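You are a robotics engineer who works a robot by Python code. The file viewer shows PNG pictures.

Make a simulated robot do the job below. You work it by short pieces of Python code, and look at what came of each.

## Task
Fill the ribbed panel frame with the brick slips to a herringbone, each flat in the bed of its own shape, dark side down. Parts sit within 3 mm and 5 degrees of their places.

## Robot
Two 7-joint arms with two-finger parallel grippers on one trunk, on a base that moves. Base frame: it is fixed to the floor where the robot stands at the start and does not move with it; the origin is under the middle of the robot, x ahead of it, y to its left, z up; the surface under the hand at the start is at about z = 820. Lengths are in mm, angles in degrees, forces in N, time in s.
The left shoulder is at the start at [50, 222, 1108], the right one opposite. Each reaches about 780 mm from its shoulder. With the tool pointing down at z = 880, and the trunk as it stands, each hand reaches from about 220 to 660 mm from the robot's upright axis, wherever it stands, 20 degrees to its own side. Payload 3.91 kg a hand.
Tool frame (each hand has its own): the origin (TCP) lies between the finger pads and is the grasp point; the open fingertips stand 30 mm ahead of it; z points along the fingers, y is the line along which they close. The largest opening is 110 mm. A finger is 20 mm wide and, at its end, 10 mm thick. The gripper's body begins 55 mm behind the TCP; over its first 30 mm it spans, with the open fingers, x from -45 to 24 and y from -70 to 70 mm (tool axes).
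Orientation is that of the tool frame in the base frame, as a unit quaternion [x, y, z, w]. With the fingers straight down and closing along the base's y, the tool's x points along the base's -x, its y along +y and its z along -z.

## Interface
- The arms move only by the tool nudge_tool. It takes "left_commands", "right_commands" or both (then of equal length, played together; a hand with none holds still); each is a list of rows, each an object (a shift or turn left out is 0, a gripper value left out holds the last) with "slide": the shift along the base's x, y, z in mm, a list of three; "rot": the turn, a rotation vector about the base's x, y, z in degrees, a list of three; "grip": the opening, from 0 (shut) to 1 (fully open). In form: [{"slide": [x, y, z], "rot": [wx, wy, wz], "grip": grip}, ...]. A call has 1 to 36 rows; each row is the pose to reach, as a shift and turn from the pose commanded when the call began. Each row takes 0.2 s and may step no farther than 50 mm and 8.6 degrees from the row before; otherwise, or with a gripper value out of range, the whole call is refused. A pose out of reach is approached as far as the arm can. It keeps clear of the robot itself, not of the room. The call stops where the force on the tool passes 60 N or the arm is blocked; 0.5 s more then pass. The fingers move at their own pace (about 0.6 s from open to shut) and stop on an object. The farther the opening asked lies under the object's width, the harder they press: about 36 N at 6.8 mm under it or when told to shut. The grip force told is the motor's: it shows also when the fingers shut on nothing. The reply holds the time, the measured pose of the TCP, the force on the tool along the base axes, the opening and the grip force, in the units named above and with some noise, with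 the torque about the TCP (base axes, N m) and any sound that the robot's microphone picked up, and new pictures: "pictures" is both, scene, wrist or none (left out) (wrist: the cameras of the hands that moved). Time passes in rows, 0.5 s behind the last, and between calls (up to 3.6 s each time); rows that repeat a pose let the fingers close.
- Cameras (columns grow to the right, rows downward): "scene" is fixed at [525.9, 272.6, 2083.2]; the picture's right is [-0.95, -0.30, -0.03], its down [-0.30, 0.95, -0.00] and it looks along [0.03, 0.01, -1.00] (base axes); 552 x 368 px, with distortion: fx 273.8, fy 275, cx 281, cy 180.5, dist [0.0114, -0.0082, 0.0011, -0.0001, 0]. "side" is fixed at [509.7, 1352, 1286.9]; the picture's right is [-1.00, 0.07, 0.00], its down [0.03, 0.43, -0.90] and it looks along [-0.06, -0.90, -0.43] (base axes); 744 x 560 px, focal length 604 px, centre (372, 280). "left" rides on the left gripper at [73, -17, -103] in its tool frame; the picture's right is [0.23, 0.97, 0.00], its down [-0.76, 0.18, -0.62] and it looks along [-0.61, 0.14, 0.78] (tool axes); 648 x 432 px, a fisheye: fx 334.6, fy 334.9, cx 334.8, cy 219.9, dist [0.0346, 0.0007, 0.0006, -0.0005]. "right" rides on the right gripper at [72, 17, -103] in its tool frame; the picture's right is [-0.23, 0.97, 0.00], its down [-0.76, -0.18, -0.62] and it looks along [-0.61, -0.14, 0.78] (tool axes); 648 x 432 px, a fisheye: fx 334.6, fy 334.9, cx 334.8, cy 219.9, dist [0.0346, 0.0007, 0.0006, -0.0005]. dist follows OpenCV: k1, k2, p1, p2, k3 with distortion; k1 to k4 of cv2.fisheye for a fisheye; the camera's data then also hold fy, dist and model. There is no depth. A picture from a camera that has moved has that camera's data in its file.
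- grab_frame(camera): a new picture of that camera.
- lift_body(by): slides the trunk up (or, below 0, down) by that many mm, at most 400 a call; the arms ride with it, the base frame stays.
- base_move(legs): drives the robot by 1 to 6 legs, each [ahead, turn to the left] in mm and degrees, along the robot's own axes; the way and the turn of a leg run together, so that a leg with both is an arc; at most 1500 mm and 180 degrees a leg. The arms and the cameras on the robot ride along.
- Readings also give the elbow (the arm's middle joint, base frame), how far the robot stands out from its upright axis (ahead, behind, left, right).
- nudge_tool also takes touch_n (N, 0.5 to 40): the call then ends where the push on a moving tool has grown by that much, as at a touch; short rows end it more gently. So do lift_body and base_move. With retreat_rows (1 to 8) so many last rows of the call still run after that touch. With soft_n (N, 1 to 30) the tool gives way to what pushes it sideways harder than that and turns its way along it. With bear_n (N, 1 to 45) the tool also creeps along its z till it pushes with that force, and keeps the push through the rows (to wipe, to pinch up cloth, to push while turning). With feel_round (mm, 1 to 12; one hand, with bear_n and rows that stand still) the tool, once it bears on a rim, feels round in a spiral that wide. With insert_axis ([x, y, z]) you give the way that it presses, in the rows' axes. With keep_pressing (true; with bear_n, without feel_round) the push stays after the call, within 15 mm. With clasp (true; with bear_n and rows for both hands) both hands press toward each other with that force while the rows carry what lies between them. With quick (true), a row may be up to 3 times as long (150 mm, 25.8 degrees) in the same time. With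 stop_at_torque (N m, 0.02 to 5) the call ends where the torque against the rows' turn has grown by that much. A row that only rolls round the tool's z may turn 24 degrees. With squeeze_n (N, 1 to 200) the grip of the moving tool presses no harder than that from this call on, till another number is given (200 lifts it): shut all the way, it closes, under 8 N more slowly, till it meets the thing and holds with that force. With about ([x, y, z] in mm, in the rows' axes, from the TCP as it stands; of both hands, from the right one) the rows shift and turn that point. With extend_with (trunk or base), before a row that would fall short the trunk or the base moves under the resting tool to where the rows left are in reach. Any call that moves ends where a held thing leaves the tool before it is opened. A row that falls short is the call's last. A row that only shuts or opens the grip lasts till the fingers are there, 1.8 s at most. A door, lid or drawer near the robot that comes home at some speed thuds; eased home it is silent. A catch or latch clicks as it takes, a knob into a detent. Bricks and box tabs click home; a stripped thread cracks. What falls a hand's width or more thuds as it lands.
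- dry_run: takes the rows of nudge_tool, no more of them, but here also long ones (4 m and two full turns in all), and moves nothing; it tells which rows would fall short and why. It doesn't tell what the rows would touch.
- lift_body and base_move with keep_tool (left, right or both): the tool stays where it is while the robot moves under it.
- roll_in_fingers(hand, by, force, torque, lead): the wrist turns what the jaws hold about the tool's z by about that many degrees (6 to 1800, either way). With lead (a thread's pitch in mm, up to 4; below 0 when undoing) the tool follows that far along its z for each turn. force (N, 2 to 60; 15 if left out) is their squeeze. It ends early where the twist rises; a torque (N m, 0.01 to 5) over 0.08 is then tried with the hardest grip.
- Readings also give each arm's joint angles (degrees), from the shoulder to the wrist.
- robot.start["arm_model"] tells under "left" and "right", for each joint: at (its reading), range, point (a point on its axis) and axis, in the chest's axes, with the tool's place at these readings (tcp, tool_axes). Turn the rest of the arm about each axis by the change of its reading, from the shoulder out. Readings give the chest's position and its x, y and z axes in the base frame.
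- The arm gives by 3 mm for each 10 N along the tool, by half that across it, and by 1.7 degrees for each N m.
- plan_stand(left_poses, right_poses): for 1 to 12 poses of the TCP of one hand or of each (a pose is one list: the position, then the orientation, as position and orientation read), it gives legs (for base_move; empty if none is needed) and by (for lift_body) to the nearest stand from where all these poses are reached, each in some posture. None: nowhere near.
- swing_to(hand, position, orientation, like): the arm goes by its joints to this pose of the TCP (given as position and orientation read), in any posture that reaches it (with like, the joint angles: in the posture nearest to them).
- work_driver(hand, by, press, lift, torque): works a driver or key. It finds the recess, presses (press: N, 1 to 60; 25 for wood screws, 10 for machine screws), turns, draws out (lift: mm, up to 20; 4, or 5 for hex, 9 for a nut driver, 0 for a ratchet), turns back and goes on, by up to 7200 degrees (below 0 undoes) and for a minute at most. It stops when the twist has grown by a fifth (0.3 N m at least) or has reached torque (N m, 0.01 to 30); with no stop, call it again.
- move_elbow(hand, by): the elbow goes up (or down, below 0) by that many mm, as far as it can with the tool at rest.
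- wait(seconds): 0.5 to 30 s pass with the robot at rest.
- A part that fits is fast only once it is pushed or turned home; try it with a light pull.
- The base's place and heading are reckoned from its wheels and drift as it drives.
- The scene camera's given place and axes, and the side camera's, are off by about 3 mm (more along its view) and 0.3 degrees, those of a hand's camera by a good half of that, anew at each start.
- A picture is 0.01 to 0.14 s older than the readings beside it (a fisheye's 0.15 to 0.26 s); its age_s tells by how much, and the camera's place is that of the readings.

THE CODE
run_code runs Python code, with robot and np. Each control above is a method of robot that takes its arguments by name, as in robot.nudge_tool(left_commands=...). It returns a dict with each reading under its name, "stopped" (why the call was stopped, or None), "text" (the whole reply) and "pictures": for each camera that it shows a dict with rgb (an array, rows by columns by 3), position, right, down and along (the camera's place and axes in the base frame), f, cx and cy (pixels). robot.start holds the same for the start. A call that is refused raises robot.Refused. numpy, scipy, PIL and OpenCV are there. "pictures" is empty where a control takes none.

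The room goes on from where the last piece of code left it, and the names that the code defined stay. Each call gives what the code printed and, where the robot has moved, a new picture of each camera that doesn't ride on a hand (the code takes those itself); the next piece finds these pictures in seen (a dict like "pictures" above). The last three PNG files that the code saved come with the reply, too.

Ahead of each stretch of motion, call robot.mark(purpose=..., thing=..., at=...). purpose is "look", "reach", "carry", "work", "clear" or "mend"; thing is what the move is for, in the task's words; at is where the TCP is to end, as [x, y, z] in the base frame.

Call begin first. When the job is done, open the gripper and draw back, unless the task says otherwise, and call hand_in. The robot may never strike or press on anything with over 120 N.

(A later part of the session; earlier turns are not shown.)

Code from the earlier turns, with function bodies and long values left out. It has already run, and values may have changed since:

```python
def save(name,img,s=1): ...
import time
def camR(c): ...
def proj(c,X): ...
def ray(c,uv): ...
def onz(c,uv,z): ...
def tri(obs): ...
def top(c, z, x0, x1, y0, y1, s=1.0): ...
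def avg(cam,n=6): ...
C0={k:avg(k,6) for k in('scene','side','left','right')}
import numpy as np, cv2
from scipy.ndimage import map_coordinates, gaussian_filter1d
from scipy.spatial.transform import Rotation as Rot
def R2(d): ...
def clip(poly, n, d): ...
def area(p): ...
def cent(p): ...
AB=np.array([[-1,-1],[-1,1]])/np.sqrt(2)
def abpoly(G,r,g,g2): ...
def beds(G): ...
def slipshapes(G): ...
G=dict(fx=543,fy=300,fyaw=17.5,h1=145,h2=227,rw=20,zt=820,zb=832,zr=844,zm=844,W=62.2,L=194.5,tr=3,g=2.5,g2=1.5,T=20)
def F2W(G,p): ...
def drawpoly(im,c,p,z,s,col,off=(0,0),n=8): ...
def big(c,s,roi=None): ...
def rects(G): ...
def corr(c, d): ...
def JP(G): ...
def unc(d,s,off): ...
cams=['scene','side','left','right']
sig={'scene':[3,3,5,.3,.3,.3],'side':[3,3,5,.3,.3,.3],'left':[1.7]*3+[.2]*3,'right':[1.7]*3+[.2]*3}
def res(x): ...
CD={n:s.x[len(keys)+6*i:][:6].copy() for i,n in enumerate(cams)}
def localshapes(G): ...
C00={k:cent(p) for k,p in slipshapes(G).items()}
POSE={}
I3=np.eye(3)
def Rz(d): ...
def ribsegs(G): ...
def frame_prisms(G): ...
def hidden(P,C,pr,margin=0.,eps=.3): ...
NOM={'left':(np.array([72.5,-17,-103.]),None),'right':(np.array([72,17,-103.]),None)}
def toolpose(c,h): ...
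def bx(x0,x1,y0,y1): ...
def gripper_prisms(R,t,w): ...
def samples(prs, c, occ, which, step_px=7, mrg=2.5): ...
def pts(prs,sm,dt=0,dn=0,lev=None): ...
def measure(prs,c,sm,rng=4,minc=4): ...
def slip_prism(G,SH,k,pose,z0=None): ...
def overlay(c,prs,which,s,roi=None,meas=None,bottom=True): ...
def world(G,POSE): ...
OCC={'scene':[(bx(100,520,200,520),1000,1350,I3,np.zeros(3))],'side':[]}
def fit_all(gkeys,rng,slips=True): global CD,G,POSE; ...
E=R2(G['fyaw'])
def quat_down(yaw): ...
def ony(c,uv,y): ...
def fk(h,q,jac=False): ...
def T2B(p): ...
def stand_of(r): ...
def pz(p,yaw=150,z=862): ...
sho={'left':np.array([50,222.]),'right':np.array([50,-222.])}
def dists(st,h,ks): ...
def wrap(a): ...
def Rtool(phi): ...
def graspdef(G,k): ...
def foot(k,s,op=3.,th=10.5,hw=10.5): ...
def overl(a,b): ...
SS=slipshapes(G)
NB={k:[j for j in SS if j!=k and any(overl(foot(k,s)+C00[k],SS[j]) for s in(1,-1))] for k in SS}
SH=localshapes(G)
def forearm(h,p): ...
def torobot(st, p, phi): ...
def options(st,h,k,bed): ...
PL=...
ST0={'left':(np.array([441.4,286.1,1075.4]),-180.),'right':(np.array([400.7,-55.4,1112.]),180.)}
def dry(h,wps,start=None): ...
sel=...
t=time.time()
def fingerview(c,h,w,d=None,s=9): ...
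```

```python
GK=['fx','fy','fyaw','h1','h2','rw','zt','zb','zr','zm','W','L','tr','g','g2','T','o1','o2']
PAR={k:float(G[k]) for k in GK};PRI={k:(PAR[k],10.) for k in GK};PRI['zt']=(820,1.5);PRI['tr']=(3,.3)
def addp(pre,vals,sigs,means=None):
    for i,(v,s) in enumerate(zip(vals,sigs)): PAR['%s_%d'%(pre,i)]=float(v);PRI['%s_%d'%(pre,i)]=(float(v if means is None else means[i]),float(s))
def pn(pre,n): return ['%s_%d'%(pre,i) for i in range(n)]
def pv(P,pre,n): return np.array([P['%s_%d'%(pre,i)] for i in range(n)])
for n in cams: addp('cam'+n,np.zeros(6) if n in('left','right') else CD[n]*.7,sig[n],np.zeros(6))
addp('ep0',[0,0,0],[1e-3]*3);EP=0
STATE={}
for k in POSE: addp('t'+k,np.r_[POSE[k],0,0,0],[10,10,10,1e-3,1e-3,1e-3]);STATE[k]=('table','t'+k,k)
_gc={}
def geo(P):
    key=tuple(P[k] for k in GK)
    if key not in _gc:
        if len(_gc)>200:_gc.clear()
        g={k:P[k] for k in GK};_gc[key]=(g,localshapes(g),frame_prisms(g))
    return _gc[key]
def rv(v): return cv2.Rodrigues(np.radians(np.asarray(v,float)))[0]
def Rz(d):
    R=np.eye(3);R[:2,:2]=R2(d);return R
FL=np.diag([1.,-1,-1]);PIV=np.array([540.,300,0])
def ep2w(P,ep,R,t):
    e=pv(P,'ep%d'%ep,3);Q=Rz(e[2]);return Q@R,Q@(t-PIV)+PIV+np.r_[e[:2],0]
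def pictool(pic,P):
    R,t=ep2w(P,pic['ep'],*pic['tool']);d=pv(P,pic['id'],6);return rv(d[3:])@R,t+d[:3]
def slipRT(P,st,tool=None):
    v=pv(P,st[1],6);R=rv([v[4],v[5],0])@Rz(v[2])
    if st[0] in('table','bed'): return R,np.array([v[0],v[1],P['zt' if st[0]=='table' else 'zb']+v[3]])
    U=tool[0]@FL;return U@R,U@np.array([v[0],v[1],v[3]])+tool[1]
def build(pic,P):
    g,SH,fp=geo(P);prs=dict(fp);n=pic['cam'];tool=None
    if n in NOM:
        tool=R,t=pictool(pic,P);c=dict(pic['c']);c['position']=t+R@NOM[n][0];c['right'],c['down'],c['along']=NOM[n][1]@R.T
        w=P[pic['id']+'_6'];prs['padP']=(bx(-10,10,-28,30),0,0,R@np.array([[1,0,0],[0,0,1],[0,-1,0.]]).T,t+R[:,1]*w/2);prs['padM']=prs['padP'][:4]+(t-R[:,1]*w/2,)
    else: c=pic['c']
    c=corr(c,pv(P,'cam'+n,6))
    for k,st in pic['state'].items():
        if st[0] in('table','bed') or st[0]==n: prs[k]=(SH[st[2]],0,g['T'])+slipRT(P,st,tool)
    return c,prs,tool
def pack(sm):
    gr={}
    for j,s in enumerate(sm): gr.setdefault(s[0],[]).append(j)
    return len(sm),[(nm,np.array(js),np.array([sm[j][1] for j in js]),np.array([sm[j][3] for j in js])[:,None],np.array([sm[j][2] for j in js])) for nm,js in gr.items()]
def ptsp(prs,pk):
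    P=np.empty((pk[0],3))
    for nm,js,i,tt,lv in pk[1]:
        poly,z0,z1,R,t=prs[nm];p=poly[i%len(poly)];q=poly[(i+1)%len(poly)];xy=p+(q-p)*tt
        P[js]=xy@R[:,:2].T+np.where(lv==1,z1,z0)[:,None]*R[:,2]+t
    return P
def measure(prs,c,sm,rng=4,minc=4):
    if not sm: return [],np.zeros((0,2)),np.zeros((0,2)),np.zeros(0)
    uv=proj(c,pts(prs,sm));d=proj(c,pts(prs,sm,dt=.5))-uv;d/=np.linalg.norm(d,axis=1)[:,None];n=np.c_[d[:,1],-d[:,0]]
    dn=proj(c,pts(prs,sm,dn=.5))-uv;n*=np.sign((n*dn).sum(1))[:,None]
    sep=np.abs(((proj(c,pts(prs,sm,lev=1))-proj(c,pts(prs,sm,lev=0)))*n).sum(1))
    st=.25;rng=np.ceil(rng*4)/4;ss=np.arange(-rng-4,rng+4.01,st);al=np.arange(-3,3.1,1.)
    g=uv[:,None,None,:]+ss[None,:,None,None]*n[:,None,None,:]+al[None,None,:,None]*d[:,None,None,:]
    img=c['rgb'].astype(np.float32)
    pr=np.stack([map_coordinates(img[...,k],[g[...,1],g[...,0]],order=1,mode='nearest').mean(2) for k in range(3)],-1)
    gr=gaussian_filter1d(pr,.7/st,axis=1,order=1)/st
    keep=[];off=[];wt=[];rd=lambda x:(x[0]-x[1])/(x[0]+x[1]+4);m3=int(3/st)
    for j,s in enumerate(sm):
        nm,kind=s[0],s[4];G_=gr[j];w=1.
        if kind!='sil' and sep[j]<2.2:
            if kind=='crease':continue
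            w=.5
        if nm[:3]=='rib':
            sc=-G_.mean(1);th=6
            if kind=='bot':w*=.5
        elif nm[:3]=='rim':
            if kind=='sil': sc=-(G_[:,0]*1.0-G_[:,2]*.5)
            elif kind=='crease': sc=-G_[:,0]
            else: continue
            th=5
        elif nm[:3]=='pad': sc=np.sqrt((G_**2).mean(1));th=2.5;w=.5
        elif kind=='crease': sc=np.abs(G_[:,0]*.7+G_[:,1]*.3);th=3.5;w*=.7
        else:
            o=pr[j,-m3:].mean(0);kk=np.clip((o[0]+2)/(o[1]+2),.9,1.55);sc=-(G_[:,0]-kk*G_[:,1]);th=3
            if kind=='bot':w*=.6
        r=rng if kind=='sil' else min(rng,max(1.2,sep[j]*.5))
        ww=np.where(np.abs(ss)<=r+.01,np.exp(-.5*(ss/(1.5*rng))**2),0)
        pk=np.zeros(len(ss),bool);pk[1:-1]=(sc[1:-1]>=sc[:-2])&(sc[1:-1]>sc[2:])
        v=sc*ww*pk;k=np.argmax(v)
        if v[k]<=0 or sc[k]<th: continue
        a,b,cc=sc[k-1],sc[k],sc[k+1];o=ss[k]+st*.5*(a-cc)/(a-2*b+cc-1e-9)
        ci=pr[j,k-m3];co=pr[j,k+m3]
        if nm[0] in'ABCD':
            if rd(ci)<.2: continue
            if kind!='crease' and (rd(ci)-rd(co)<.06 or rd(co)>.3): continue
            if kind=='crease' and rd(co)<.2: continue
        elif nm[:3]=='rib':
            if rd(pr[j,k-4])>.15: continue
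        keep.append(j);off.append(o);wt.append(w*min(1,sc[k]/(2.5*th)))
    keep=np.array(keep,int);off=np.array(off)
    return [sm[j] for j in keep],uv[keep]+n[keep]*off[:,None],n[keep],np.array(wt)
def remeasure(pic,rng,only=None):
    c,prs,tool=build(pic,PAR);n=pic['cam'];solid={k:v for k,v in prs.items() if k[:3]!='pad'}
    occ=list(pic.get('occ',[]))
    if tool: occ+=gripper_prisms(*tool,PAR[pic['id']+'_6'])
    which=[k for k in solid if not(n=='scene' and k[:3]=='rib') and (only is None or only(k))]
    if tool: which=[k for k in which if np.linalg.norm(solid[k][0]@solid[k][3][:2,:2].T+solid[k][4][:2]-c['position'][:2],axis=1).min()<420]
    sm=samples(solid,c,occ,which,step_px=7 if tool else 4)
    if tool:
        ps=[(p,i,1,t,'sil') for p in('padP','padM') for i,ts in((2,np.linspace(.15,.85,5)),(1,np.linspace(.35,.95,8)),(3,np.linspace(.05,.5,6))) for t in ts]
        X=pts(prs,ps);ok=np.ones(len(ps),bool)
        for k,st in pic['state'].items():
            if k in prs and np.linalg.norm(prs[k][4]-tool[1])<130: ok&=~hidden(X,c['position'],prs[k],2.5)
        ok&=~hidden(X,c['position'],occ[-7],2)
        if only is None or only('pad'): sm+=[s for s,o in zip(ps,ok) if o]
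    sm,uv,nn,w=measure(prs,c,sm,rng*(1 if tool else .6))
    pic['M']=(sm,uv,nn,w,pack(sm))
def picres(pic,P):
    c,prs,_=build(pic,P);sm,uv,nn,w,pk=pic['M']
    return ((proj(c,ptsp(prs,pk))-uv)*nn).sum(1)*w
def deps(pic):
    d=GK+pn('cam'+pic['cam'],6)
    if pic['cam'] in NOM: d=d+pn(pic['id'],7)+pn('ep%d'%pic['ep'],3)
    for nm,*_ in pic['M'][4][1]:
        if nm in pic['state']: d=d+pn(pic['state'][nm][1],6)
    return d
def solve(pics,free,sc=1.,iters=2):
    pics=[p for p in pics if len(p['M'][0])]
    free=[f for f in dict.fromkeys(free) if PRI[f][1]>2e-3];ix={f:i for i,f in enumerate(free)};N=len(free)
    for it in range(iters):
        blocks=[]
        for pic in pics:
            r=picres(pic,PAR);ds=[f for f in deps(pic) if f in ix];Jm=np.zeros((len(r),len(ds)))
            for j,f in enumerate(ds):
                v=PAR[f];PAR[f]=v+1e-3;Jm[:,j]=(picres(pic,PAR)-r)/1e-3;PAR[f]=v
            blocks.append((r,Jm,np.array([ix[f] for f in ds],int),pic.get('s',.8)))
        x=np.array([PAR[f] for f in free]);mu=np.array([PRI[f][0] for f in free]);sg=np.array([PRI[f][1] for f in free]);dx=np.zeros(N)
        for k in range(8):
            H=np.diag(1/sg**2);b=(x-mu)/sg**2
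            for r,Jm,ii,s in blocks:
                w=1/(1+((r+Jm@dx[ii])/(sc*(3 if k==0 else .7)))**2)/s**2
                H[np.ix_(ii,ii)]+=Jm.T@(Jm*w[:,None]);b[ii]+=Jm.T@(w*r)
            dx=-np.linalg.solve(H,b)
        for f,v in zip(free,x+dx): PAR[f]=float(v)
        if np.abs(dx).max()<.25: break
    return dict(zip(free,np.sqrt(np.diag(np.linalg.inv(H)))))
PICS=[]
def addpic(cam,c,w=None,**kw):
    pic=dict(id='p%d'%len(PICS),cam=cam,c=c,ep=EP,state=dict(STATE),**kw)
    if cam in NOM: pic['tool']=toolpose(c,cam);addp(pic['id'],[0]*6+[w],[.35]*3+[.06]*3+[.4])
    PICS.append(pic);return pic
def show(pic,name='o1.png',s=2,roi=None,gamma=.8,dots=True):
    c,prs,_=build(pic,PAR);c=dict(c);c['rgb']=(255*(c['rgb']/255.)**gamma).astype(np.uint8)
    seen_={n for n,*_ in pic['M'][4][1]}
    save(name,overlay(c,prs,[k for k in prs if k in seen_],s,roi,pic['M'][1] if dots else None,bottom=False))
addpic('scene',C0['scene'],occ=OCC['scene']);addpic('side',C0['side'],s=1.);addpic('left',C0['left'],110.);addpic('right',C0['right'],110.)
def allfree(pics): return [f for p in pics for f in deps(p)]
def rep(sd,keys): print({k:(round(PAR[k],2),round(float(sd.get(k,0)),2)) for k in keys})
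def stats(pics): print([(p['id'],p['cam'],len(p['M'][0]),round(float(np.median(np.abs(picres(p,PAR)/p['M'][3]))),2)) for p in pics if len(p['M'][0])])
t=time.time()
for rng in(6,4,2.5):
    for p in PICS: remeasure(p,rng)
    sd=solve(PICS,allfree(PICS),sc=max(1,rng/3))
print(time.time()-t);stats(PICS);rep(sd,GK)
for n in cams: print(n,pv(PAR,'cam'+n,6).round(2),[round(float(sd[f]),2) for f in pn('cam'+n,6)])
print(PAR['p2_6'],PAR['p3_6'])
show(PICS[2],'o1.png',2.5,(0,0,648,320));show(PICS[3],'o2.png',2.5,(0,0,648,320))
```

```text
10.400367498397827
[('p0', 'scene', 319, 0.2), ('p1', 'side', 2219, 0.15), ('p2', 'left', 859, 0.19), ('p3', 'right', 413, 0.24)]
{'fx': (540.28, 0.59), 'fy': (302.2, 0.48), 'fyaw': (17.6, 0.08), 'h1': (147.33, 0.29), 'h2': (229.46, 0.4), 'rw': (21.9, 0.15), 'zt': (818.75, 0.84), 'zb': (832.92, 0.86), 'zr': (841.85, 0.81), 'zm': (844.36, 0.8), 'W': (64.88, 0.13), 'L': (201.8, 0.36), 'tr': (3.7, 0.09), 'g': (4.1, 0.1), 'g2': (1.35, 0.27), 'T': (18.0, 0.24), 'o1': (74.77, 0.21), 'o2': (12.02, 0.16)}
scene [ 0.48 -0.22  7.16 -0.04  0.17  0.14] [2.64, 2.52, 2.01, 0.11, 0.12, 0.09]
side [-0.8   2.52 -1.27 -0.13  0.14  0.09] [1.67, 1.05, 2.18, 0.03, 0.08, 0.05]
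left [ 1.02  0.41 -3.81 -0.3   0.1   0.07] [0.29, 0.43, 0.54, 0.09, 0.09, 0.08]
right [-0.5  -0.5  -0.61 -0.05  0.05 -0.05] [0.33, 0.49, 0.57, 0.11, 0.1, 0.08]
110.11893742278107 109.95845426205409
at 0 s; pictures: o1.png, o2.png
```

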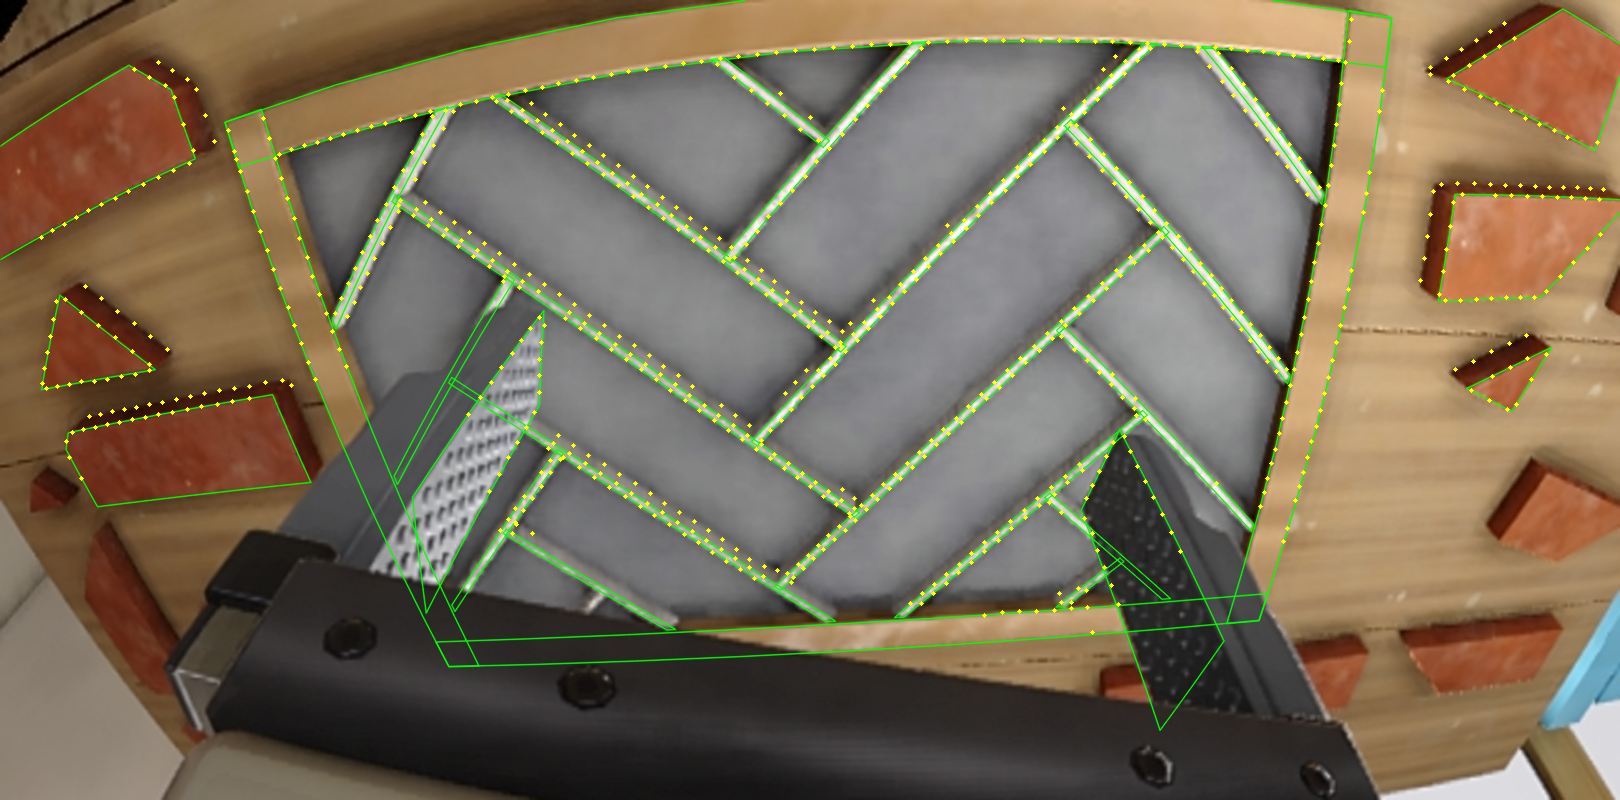

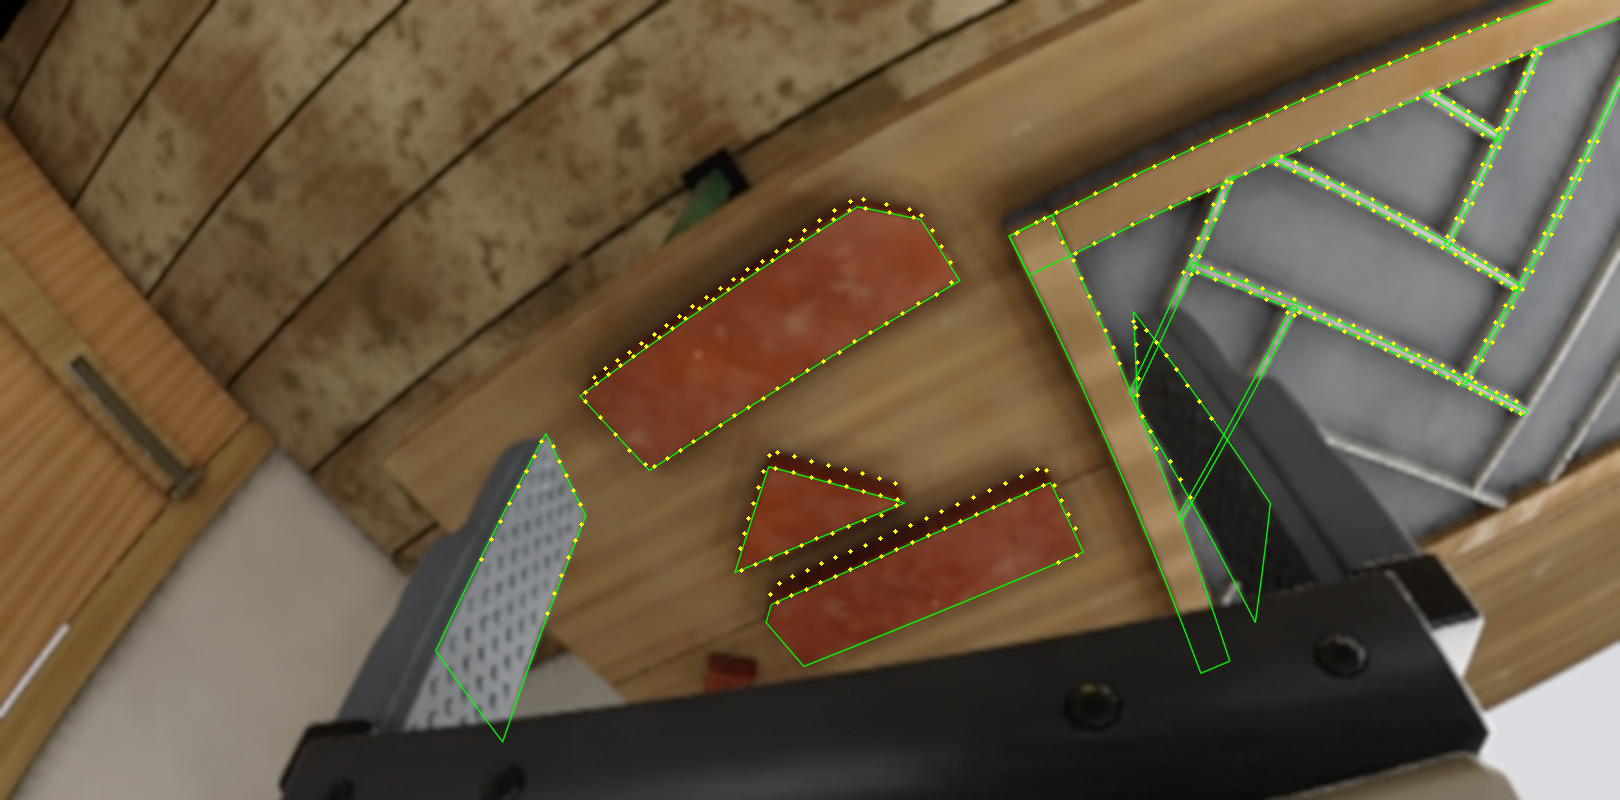

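```python
for h,px in(('left',(330,246)),('right',(330,264))):
    c,_,(R,t)=build(PICS[2 if h=='left' else 3],PAR);d=ray(c,np.array(px,float))@R;o=(c['position']-t)@R;print(h,(o+d*(-55-o[2])/d[2]).round(1))
def gripper_prisms(R,t,w):
    o=[(bx(-45,21,-75,75),-90,-55,R,t)]
    for s in(1,-1):
        for (z0,z1,hx,th) in((8,30,10,10),(-20,8,11,16),(-55,-20,13,24)):
            y=sorted([s*w/2,s*(w/2+th)]);o.append((bx(-hx,hx,*y),z0,z1,R,t))
    return o
LAST=dict(robot.start);PHI={'left':-180.,'right':180.};GRIP={'left':110.,'right':110.};CUR={h:toolpose(C0[h],h) for h in NOM};LOG=[]
def upd(r):
    for k,v in r.items():
        if k!='pictures':LAST[k]=v
    LOG.append({k:v for k,v in r.items() if k not in('pictures','text')})
def heading(R): return np.degrees(np.arctan2(R[1,0],R[0,0]))
def setcur(h,c):
    CUR[h]=toolpose(c,h);PHI[h]+=wrap(heading(CUR[h][0])-PHI[h])
def look(h,n=3,add=True):
    fs=[robot.grab_frame(camera=h)['pictures'][h] for i in range(n+1)]
    dv=[round(float(np.linalg.norm(f['position']-fs[-1]['position'])),2) for f in fs]
    if max(dv[1:])>.3: print('  still moving',dv)
    fs=[f for f,d in zip(fs[1:],dv[1:]) if d<=.3];c=dict(fs[-1]);c['rgb']=np.clip(np.mean([f['rgb'].astype(float) for f in fs],0)+.5,0,255).astype(np.uint8)
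    for k in('position','right','down','along'): c[k]=np.mean([f[k] for f in fs],0)
    setcur(h,c)
    if add: return addpic(h,c,float(LAST[h+'_gripper_width']))
def trap(u,r=.3):
    u=np.clip(u,0,1);f=lambda x:(x/2-r/(2*np.pi)*np.sin(np.pi*x/r))
    return np.where(u<r,f(u),np.where(u>1-r,(1-r)-f(1-u),r/2+u-r))/(1-r)
def sstep(u): u=np.clip(u,0,1);return u*u*(3-2*u)
def chest():
    a=np.array(LAST['chest axes']);return np.array(LAST['chest position'][:2]),np.degrees(np.arctan2(a[0][1],a[0][0]))
def mkrows(h,poses,grips):
    R0,t0=CUR[h];rows=[]
    for (R,t),g in zip(poses,grips):
        r=dict(slide=[round(float(x),2) for x in t-t0],rot=[round(float(x),3) for x in Rot.from_matrix(R@R0.T).as_rotvec(degrees=True)])
        if g is not None: r['grip']=float(np.clip(g/110,0,1))
        rows.append(r)
    return rows
def travel(h,R1,t1,phi1,zc=None,grip=None,pre=2,vmax=44,rmin=275,gwin=(.15,.8)):
    """rows from the present pose to (R1,t1) in the reported frame; rises to zc first and sinks at the end"""
    R0,t0=CUR[h];dphi=phi1-PHI[h];dphi+=wrap(heading(R1)-heading(R0)-dphi)
    res=Rot.from_matrix(R1@(Rz(dphi)@R0).T).as_rotvec(degrees=True)
    cp,ca=chest();s=cp+R2(ca)@sho[h];u=np.linspace(0,1,201)[:,None];xy=t0[:2]+(t1[:2]-t0[:2])*u
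    a,b=t0[:2]-s,t1[:2]-s;ra,rb=np.linalg.norm(a),np.linalg.norm(b);lim=min(rmin,ra,rb)-1
    aa=ca+wrap(np.degrees(np.arctan2(a[1],a[0]))-ca);ab=ca+wrap(np.degrees(np.arctan2(b[1],b[0]))-ca);an=np.radians(aa+(ab-aa)*u);pol=s+(ra+(rb-ra)*u)*np.c_[np.cos(an),np.sin(an)]
    for k in np.linspace(0,1,11):
        q=xy*(1-k)+pol*k
        if np.linalg.norm(q-s,axis=1).min()>=lim:break
    xy=q;Ln=np.r_[0,np.cumsum(np.linalg.norm(np.diff(xy,axis=0),axis=1))]
    for n in range(3,38):
        N=n+pre;i=np.arange(1,N+1);p=trap((i-pre)/n,.3 if n<20 else 6/n)
        if zc is None: z=t0[2]+(t1[2]-t0[2])*trap(i/N,.4)
        else: z=t0[2]+(zc-t0[2])*sstep(i/(pre+2))+(t1[2]-zc)*sstep((i-(N-4))/4)
        uu=np.interp(p*Ln[-1],Ln,u[:,0]) if Ln[-1]>1e-6 else p
        T=np.c_[np.interp(uu,u[:,0],xy[:,0]),np.interp(uu,u[:,0],xy[:,1]),z]
        if np.linalg.norm(np.diff(np.r_[[t0],T],axis=0),axis=1).max()<=vmax and np.abs(np.diff(np.r_[0,p])).max()*(abs(dphi)+np.linalg.norm(res[:2])*.3)<=8.3 and N>=5: break
    poses=[(rv(res*pp)@Rz(dphi*pp)@R0,tt) for pp,tt in zip(p,T)]
    gs=[None]*N if grip is None else list(GRIP[h]+(grip-GRIP[h])*sstep((i/N-gwin[0])/(gwin[1]-gwin[0])))
    return mkrows(h,poses,gs),dphi
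def check(h,rows):
    r=robot.dry_run(**{h+'_commands':rows});return r['text']
def go(h,rows,dphi=0,dr=True,**kw):
    if dr:
        tx=check(h,rows)
        if 'every row is in reach' not in tx: raise RuntimeError('dry run: '+tx)
    r=robot.nudge_tool(**{h+'_commands':rows},**kw);upd(r);PHI[h]+=dphi
    gs=[x['grip'] for x in rows if 'grip' in x]
    if gs: GRIP[h]=gs[-1]*110
    extra={k:v for k,v in r.items() if k not in robot.start and k not in('text','pictures')}
    print('  [%s %d rows] t=%s stop=%s pos=%s F=%s M=%s w=%s gf=%s q=%s chestz=%s %s'%(h,len(rows),r['time'],r['stopped'],r[h+'_position'],r[h+'_contact_force'],r[h+'_moment'],r[h+'_gripper_width'],r[h+'_finger_force'],np.round(r[h+'_joint angles']).astype(int).tolist(),r['chest position'][2],extra or ''))
    return r
def w2r(R,t,pic=None):
    """world pose -> reported frame (with a picture: through that picture's own correction)"""
    if pic is not None:
        d=pv(PAR,pic['id'],6);R=rv(d[3:]).T@R;t=t-d[:3]
    e=pv(PAR,'ep%d'%EP,3);Q=Rz(e[2]);return Q.T@R,Q.T@(t-PIV-np.r_[e[:2],0])+PIV
DEPTH=6.5
def grasp_pose(k,phi,off=0.,dz=0.):
    g=geo(PAR)[0];gp,al,w,_=graspdef(g,STATE[k][2]);v=pv(PAR,STATE[k][1],3);gp=gp+off*R2(al)[:,0]
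    f=v[2]+al;f=f+180*np.round((phi-f)/180)
    return Rtool(f),np.r_[R2(v[2])@gp+v[:2],g['zt']+g['T']-DEPTH+30+dz],f,w
JOB={}
def reach(h,k,phi,off=0.,H=55,zc=None,pre=0,op=18,**kw):
    R,t,f,w=grasp_pose(k,phi,off);R,t=w2r(R,t);JOB[h]=dict(k=k,phi=f,off=off,op=op)
    rows,dp=travel(h,R,t+[0,0,H],f,zc=zc,grip=w+op,pre=pre,**kw)
    robot.mark(purpose='reach',thing='brick slip',at=[round(float(x),1) for x in t])
    go(h,rows,dp);return sight(h)
def sight(h):
    k=JOB[h]['k'];pic=look(h);v0=pv(PAR,STATE[k][1],3);JOB[h]['pic']=pic
    for rng in(12,6,3):
        remeasure(pic,rng);fr=[f for f in deps(pic) if f[0]=='t' and f!='tr' and f.rsplit('_',1)[0]==STATE[k][1]]+(pn(pic['id'],7) if rng<12 else [])
        only=dict(pic);keep=[j for j,s in enumerate(pic['M'][0]) if s[0]==k or s[0][:3]=='pad'];sm=[pic['M'][0][j] for j in keep]
        only['M']=(sm,)+tuple(a[keep] for a in pic['M'][1:4])+(pack(sm),)
        sd=solve([only],fr,sc=max(1,rng/3))
    cnt={}
    for s in sm:
        if s[0]==k: cnt[s[1]]=cnt.get(s[1],0)+1
    print('  slip',k,'moved by',(pv(PAR,STATE[k][1],3)-v0).round(2),'sd',[round(float(sd[f]),2) for f in pn(STATE[k][1],3)],'pic',pv(PAR,pic['id'],7).round(2),'edges',cnt,'res',np.median(np.abs(picres(only,PAR)/only['M'][3])).round(2))
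    return pic
pic=reach('left','A2',-83)
print(CUR['left'][1],PHI,grasp_pose('A2',-83)[1:])
show(pic)
```

```text
left [ 27.6  -6.4 -55. ]
right [ 24.4   4.4 -55. ]
  [left 17 rows] t=3.7 stop=None pos=[275.8, 600.8, 915.4] F=[0.0, -0.4, 0.0] M=[-0.01, -0.01, -0.02] w=75.3 gf=0.1 q=[94, 104, -92, 90, -91, 91, -97] chestz=1105.0 {"left joints allow a turn about the tool's z of": [70.0, -260.0]}
  slip A2 moved by [-3.37  3.28  0.4 ] sd [0.37, 0.41, 0.15] pic [ 1.000e-02 -1.000e-02 -4.600e-01 -1.000e-02 -0.000e+00 -0.000e+00
  7.553e+01] edges {0: 12, 1: 11, 2: 31, 3: 26} res 0.18
[274.8201727  600.97023165 917.8531826 ] {'left': np.float64(-83.26689284535225), 'right': 180.0} (array([273.3194232 , 603.69464721, 860.2533815 ]), np.float64(-82.73090170710319), np.float64(56.67890825578041))
at 4 s; pictures: scene, side, o1.png
```

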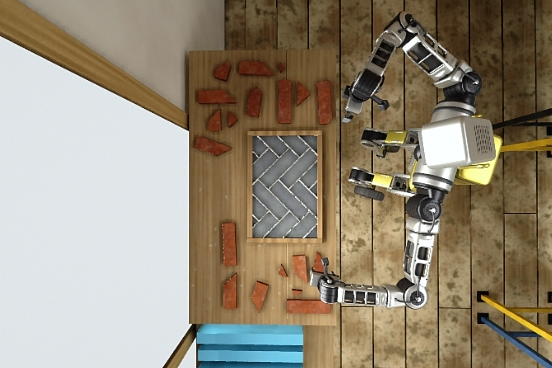

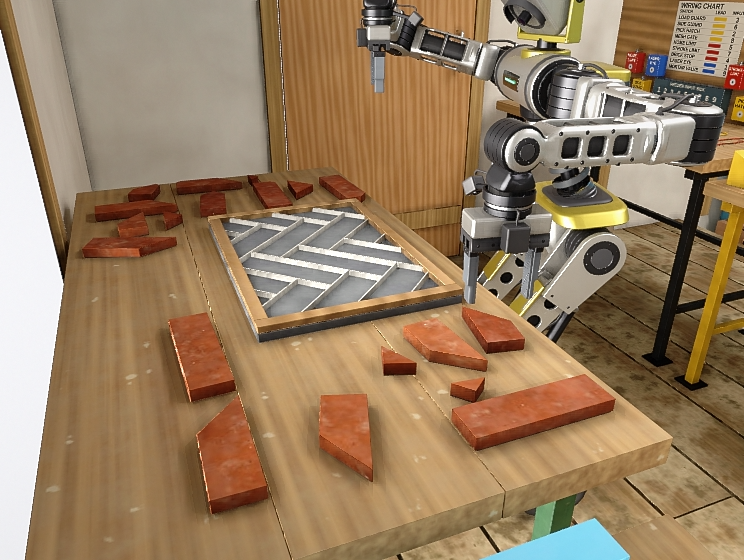

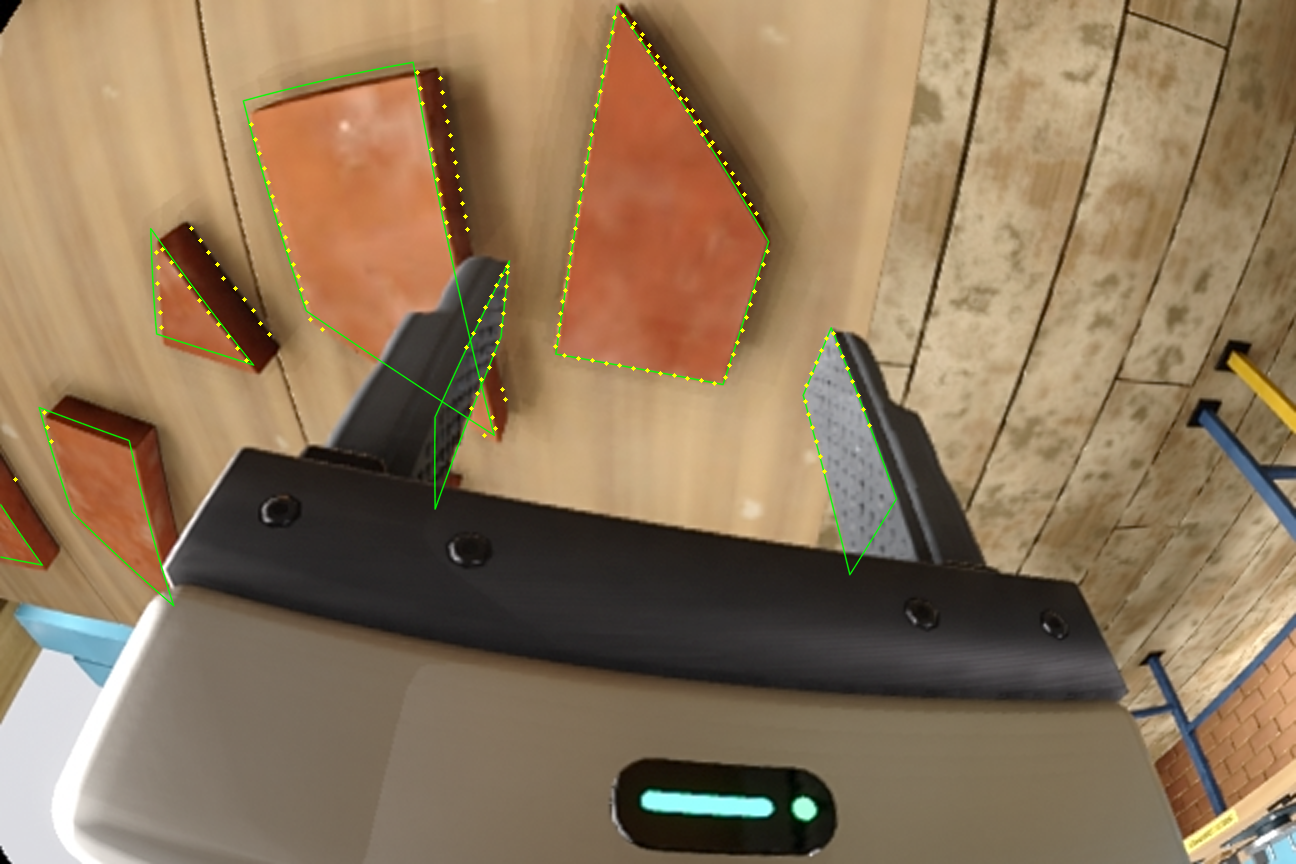

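```python
for i in range(3):
    r=robot.grab_frame(camera='left');c=r['pictures']['left'];print(r['text'],r['taken'],c['position'],c['age_s'],toolpose(c,'left')[1].round(2))
def fkw(h,rd):
    P,R,_=fk(h,rd[h+'_joint angles']);A=np.array(rd['chest axes']).T;return A@R,A@P+rd['chest position']
print(LAST['text'])
for rd in(robot.start,LAST):
    for h in NOM: print(h,'fk',fkw(h,rd)[1].round(1),'read',rd[h+'_position'])
c=robot.grab_frame(camera='right')['pictures']['right'];print(toolpose(c,'right')[1].round(2))
R=CUR['left'][0];print(Rot.from_matrix(R@Rot.from_quat(LAST['left_orientation']).as_matrix().T).as_rotvec(degrees=True),R[:,2])
```

```text
taken  [ 300.4  531.4 1021.1] 0.246 [274.82 600.97 917.85]
taken  [ 300.4  531.4 1021.1] 0.246 [274.82 600.97 917.85]
taken  [ 300.4  531.4 1021.1] 0.246 [274.82 600.97 917.85]
time: 3.7
left_position: [275.8, 600.8, 915.4]
left_orientation: [0.748, -0.664, 0.001, 0.002]
left_contact_force: [0.0, -0.4, 0.0]
left_moment: [-0.01, -0.01, -0.02]
left_gripper_width: 75.3
left_finger_force: 0.1
left_joint angles: [94.0, 103.7, -92.5, 90.3, -90.7, 91.4, -96.6]
left_elbow: [-1.4, 512.7, 1098.9]
right_position: [400.2, -53.9, 1113.3]
right_orientation: [0.0, 1.0, 0.0, 0.001]
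right_contact_force: [-0.4, 0.6, -0.4]
right_moment: [0.0, 0.0, 0.01]
right_gripper_width: 109.7
right_finger_force: 0.0
right_joint angles: [102.9, 19.5, -68.1, 92.1, -75.6, 115.2, -101.8]
right_elbow: [327.6, -303.7, 1177.6]
left joints allow a turn about the tool's z of: [70.0, -260.0]
trunk travel left (down, up): [-350.0, 132.0]
robot x, y, heading: [3.5, 0.5, -0.1]
stands out: [445.0, 293.0, 648.0, 371.0]
chest position: [0.7, 0.3, 1105.0]
chest axes: [[1.0, 0.0, 0.0], [0.0, 1.0, 0.0], [0.0, 0.0, 1.0]]
left fk [ 441.2  286.5 1075.4] read [440.5, 286.0, 1075.2]
right fk [ 400.4  -55.3 1111.7] read [400.2, -54.0, 1113.1]
left fk [275.4 601.7 917.3] read [275.8, 600.8, 915.4]
right fk [ 400.4  -54.9 1113.1] read [400.2, -53.9, 1113.3]
[ 400.7   -55.54 1112.29]
[ 0.00466747  0.04278883 -0.07629773] [-0.00191202 -0.00423474 -0.99998921]
at 4 s; pictures: none, as the robot has not moved
```

```python
gripper_prisms.__defaults__
def gripper_prisms(R,t,w):
    o=[(bx(-45,26,-75,75),-90,-55,R,t)]
    for s in(1,-1):
        for (z0,z1,hx,th) in((8,30,10,10),(-20,8,11,16),(-55,-20,13,24)):
            y=sorted([s*w/2,s*(w/2+th)]);o.append((bx(-hx,hx,*y),z0,z1,R,t))
    return o
addpic('scene',avg('scene',4),occ=[(bx(-100,400,380,720),950,1250,I3,np.zeros(3))])
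for p in PICS:
    if p['cam'] in NOM:
        for i in range(3): PRI[p['id']+'_%d'%i]=(0,1.2)
        for i in range(3,6): PRI[p['id']+'_%d'%i]=(0,.15)
for rng in(10,6,3,2.5):
    for p in PICS: remeasure(p,rng if p is pic else min(rng,3))
    sd=solve(PICS,allfree(PICS),sc=max(1,rng/3))
stats(PICS);rep(sd,GK)
def repcam(sd):
    for n in cams: print(n,pv(PAR,'cam'+n,6).round(2),[round(float(sd.get(f,0)),2) for f in pn('cam'+n,6)])
repcam(sd)
np.set_printoptions(suppress=True,linewidth=160)
for p in PICS:
    if p['cam'] in NOM: print(p['id'],p['cam'],pv(PAR,p['id'],7).round(2),[round(float(sd[f]),2) for f in pn(p['id'],6)])
print(pv(PAR,'tA2',3))
show(pic,'o1.png',2.5,(0,0,648,320));show(PICS[-1],'o2.png',6,(235,120,345,250),dots=False)
```

```text
[('p0', 'scene', 318, 0.2), ('p1', 'side', 2220, 0.15), ('p2', 'left', 869, 0.2), ('p3', 'right', 412, 0.24), ('p4', 'left', 218, 0.15), ('p5', 'scene', 322, 0.22)]
{'fx': (539.47, 0.79), 'fy': (303.18, 0.72), 'fyaw': (17.64, 0.09), 'h1': (147.51, 0.31), 'h2': (229.69, 0.45), 'rw': (21.8, 0.15), 'zt': (819.19, 0.9), 'zb': (833.45, 0.92), 'zr': (842.39, 0.88), 'zm': (844.91, 0.87), 'W': (64.95, 0.14), 'L': (201.93, 0.4), 'tr': (3.7, 0.09), 'g': (4.12, 0.08), 'g2': (1.47, 0.21), 'T': (18.14, 0.22), 'o1': (74.75, 0.22), 'o2': (11.97, 0.15)}
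scene [ 0.55 -0.07  5.31 -0.09  0.18  0.11] [2.6, 2.4, 2.15, 0.1, 0.12, 0.09]
side [ 1.    2.32 -3.62 -0.14  0.1   0.07] [1.63, 1.05, 2.25, 0.03, 0.08, 0.05]
left [ 1.15  0.57 -3.58 -0.21  0.07  0.08] [0.32, 0.44, 0.52, 0.12, 0.11, 0.11]
right [-0.47 -0.31 -0.83  0.01  0.03 -0.08] [0.41, 0.53, 0.63, 0.14, 0.14, 0.12]
p2 left [ -1.18   0.27   1.17   0.11  -0.11   0.07 110.02] [0.75, 0.74, 0.74, 0.1, 0.12, 0.11]
p3 right [  0.01   0.9    0.46   0.02   0.01   0.03 110.07] [0.93, 0.93, 0.92, 0.12, 0.13, 0.12]
p4 left [ 1.45 -1.76 -0.5  -0.02 -0.09 -0.07 75.46] [0.81, 0.88, 0.76, 0.14, 0.12, 0.13]
[278.44244464 602.29352786  52.15514209]
at 4 s; pictures: o1.png, o2.png
```

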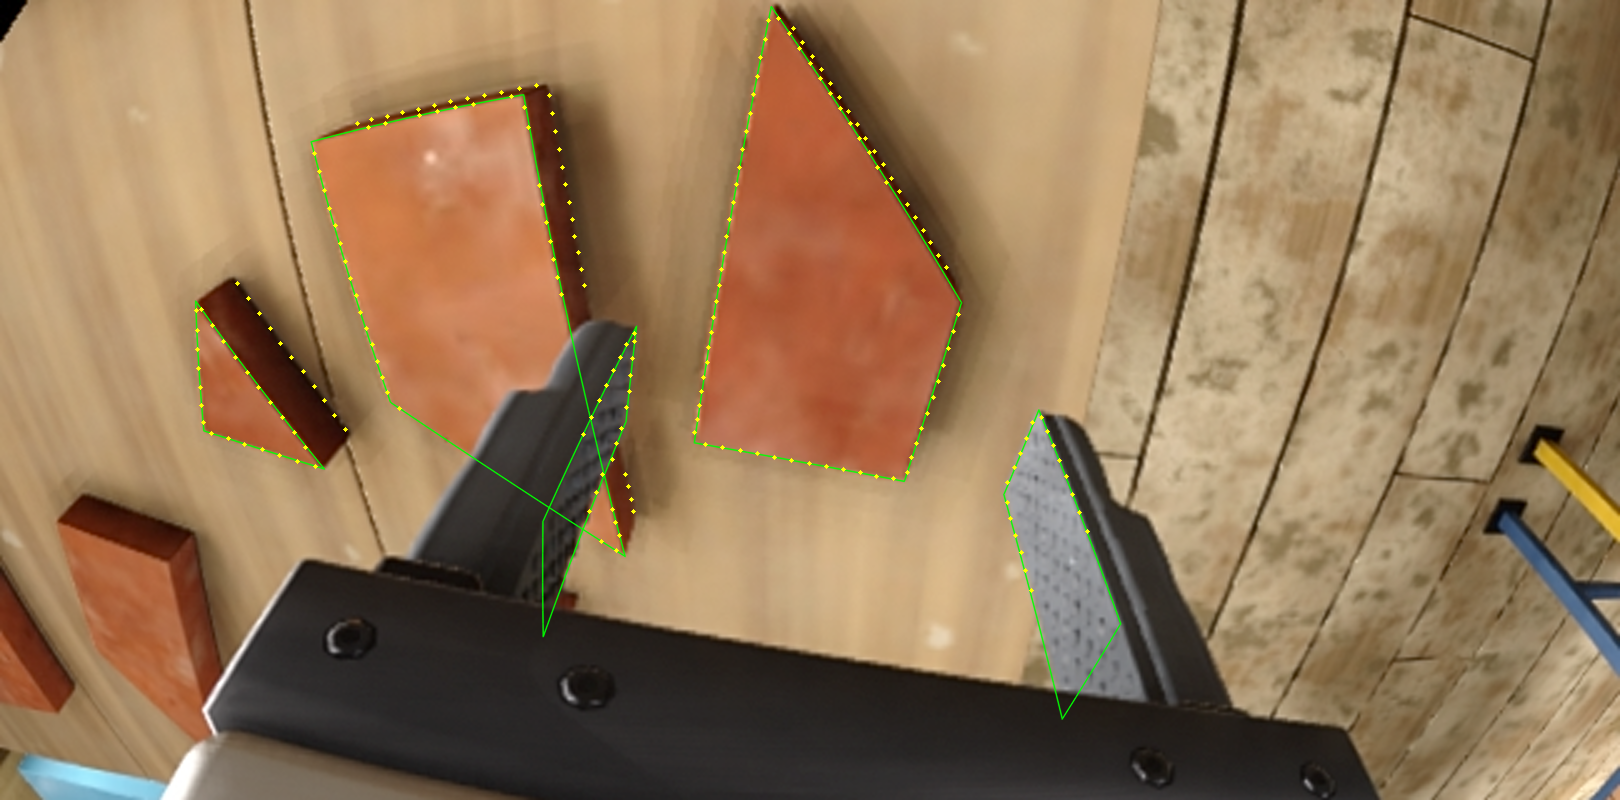

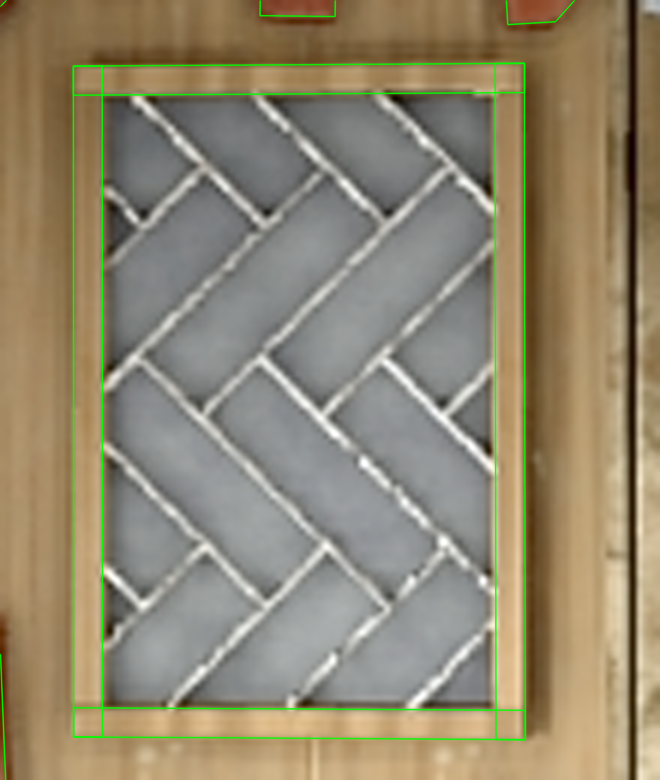

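```python
def rebase(p,pos):
    R,t=p['tool'];p['campos']=t.copy();p['tool']=(R,np.array(pos,float))
    for i in range(3): PAR[p['id']+'_%d'%i]+=t[i]-pos[i];PRI[p['id']+'_%d'%i]=(0,1.0)
rebase(PICS[2],robot.start['left_position']);rebase(PICS[3],robot.start['right_position']);rebase(PICS[4],LAST['left_position'])
def setcur(h,c):
    CUR[h]=(toolpose(c,h)[0],np.array(LAST[h+'_position'],float));PHI[h]+=wrap(heading(CUR[h][0])-PHI[h])
def addpic(cam,c,w=None,**kw):
    pic=dict(id='p%d'%len(PICS),cam=cam,c=c,ep=EP,state=dict(STATE),**kw)
    if cam in NOM:
        R,t=toolpose(c,cam);pic['campos']=t;pic['tool']=(R,np.array(LAST[cam+'_position'],float));pic['rd']=dict(LOG[-1]);addp(pic['id'],[0]*6+[w],[1.]*3+[.15]*3+[.4])
    PICS.append(pic);return pic
setcur('left',PICS[4]['c']);setcur('right',C0['right'])
def bundle(pics=None,rngs=(2.5,),quiet=False):
    pics=[p for p in (pics or PICS) if not p.get('skip')]
    for rng in rngs:
        for p in pics: remeasure(p,rng)
        sd=solve(pics,allfree(pics),sc=max(1,rng/3))
    if not quiet: rep(sd,GK);repcam(sd)
    return sd
sd=bundle()
for p in PICS:
    if p['cam'] in NOM: print(p['id'],p['cam'],pv(PAR,p['id'],7).round(2))
def sub(pic,f):
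    o=dict(pic);keep=[j for j,s in enumerate(pic['M'][0]) if f(s[0])];sm=[pic['M'][0][j] for j in keep]
    o['M']=(sm,)+tuple(a[keep] for a in pic['M'][1:4])+(pack(sm),);return o
def edgecount(pic,k):
    cnt={}
    for s in pic['M'][0]:
        if s[0]==k: cnt[s[1]]=cnt.get(s[1],0)+1
    return cnt
def resid(pic): return round(float(np.median(np.abs(picres(pic,PAR)/pic['M'][3]))),2) if len(pic['M'][0]) else None
def inhand(h):
    k=JOB[h]['k'];v=pv(PAR,STATE[k][1],6);gp,al,w,_=graspdef(geo(PAR)[0],STATE[k][2]);R=rv([v[4],v[5],0])@Rz(v[2])
    q=R@np.r_[gp,PAR['T']]+[v[0],v[1],v[3]]
    return 'grasp point xy %s depth %.2f yaw %.2f tilt %s'%(q[:2].round(2),q[2]+30,wrap(2*(v[2]+al))/2,v[4:].round(2))
def grasp(h,dz=0.):
    J=JOB[h];k=J['k'];pic=J['pic'];Rw,tw,f,w=grasp_pose(k,J['phi'],J['off'],dz);R,t=w2r(Rw,tw,pic);R0,t0=CUR[h]
    dr=Rot.from_matrix(R@R0.T).as_rotvec(degrees=True);N=5;poses=[]
    for i in range(1,N+1):
        a=sstep(i/3);b=[.2,.52,.8,.95,1][i-1];poses.append((rv(dr*a)@R0,np.r_[t0[:2]+(t-t0)[:2]*a,t0[2]+(t-t0)[2]*b]))
    rows=mkrows(h,poses+[poses[-1]]*2,[None]*N+[w+7,max(0,w-10)])
    robot.mark(purpose='reach',thing='brick slip',at=[round(float(x),1) for x in t])
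    go(h,rows)
    # the slip's pose in the hand, from the hover picture and the way the hand went
    look(h,n=0+1,add=False);Rn,tn=ep2w(PAR,EP,*CUR[h]);d=pv(PAR,pic['id'],6);Rn,tn=rv(d[3:])@Rn,tn+d[:3]
    Rs,ts=slipRT(PAR,STATE[k]);U=Rn@FL;Rr=U.T@Rs;tr=U.T@(ts-tn);yaw=heading(Rr);tl=Rot.from_matrix(Rr@Rz(-yaw)).as_rotvec(degrees=True)
    key='h%s_%d'%(k,len(PICS));addp(key,[tr[0],tr[1],yaw,tr[2],tl[0],tl[1]],[.5,1.5,1.,.5,.5,.5]);J['tstate']=STATE[k];STATE[k]=(h,key,STATE[k][2]);J['w']=w
    print('  expected:',inhand(h))
    p2=look(h);J['gpic']=p2
    for i in range(6): PAR[p2['id']+'_%d'%i]=d[i]
    for rng in(6,3):
        remeasure(p2,rng);o=sub(p2,lambda n:n==k or n[:3]=='pad');solve([o],pn(key,6)+[p2['id']+'_6'],sc=max(1,rng/3))
    print('  seen:    ',inhand(h),edgecount(p2,k),resid(o),'w',round(PAR[p2['id']+'_6'],2))
    return p2
p=grasp('left');show(p,'o1.png',2.5,(0,0,648,320))
```

```text
{'fx': (539.18, 0.72), 'fy': (303.45, 0.64), 'fyaw': (17.61, 0.08), 'h1': (147.46, 0.29), 'h2': (229.6, 0.42), 'rw': (21.79, 0.15), 'zt': (818.71, 0.85), 'zb': (833.02, 0.88), 'zr': (841.97, 0.83), 'zm': (844.47, 0.83), 'W': (64.93, 0.13), 'L': (201.84, 0.37), 'tr': (3.69, 0.09), 'g': (4.14, 0.08), 'g2': (1.49, 0.21), 'T': (18.14, 0.22), 'o1': (74.69, 0.21), 'o2': (11.97, 0.15)}
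scene [ 0.66  0.39  6.11 -0.08  0.19  0.14] [2.6, 2.41, 2.04, 0.1, 0.12, 0.09]
side [ 0.72  2.83 -3.17 -0.14  0.13  0.09] [1.56, 1.01, 2.14, 0.03, 0.08, 0.05]
left [ 1.23  0.71 -3.83 -0.22  0.04  0.08] [0.32, 0.44, 0.51, 0.12, 0.11, 0.11]
right [-0.32 -0.44 -0.5   0.03 -0.03 -0.09] [0.41, 0.53, 0.61, 0.14, 0.14, 0.12]
p2 left [ -0.36   0.63   0.52   0.12  -0.11   0.06 110.08]
p3 right [  0.08   0.13  -0.22  -0.01   0.02   0.01 109.97]
p4 left [ 0.52 -1.24  0.81 -0.   -0.1  -0.07 75.49]
  [left 7 rows] t=5.7 stop=None pos=[272.0, 604.8, 859.7] F=[-0.4, -0.7, 0.7] M=[0.05, -0.01, -0.01] w=46.9 gf=0.0 q=[89, 103, -100, 90, -90, 79, -96] chestz=1104.9 {'left_mean force': [0.11, 0.69, 0.2], 'right_mean force': [0.09, 0.22, 0.25], "left joints allow a turn about the tool's z of": [70.0, -260.0]}
  expected: grasp point xy [2.13 2.22] depth 6.36 yaw 0.10 tilt [-0.22 -0.52]
  seen:     grasp point xy [2.13 2.22] depth 6.36 yaw 0.10 tilt [-0.22 -0.52] {} 2.12 w 46.82
at 6 s; pictures: scene, side, o1.png
```

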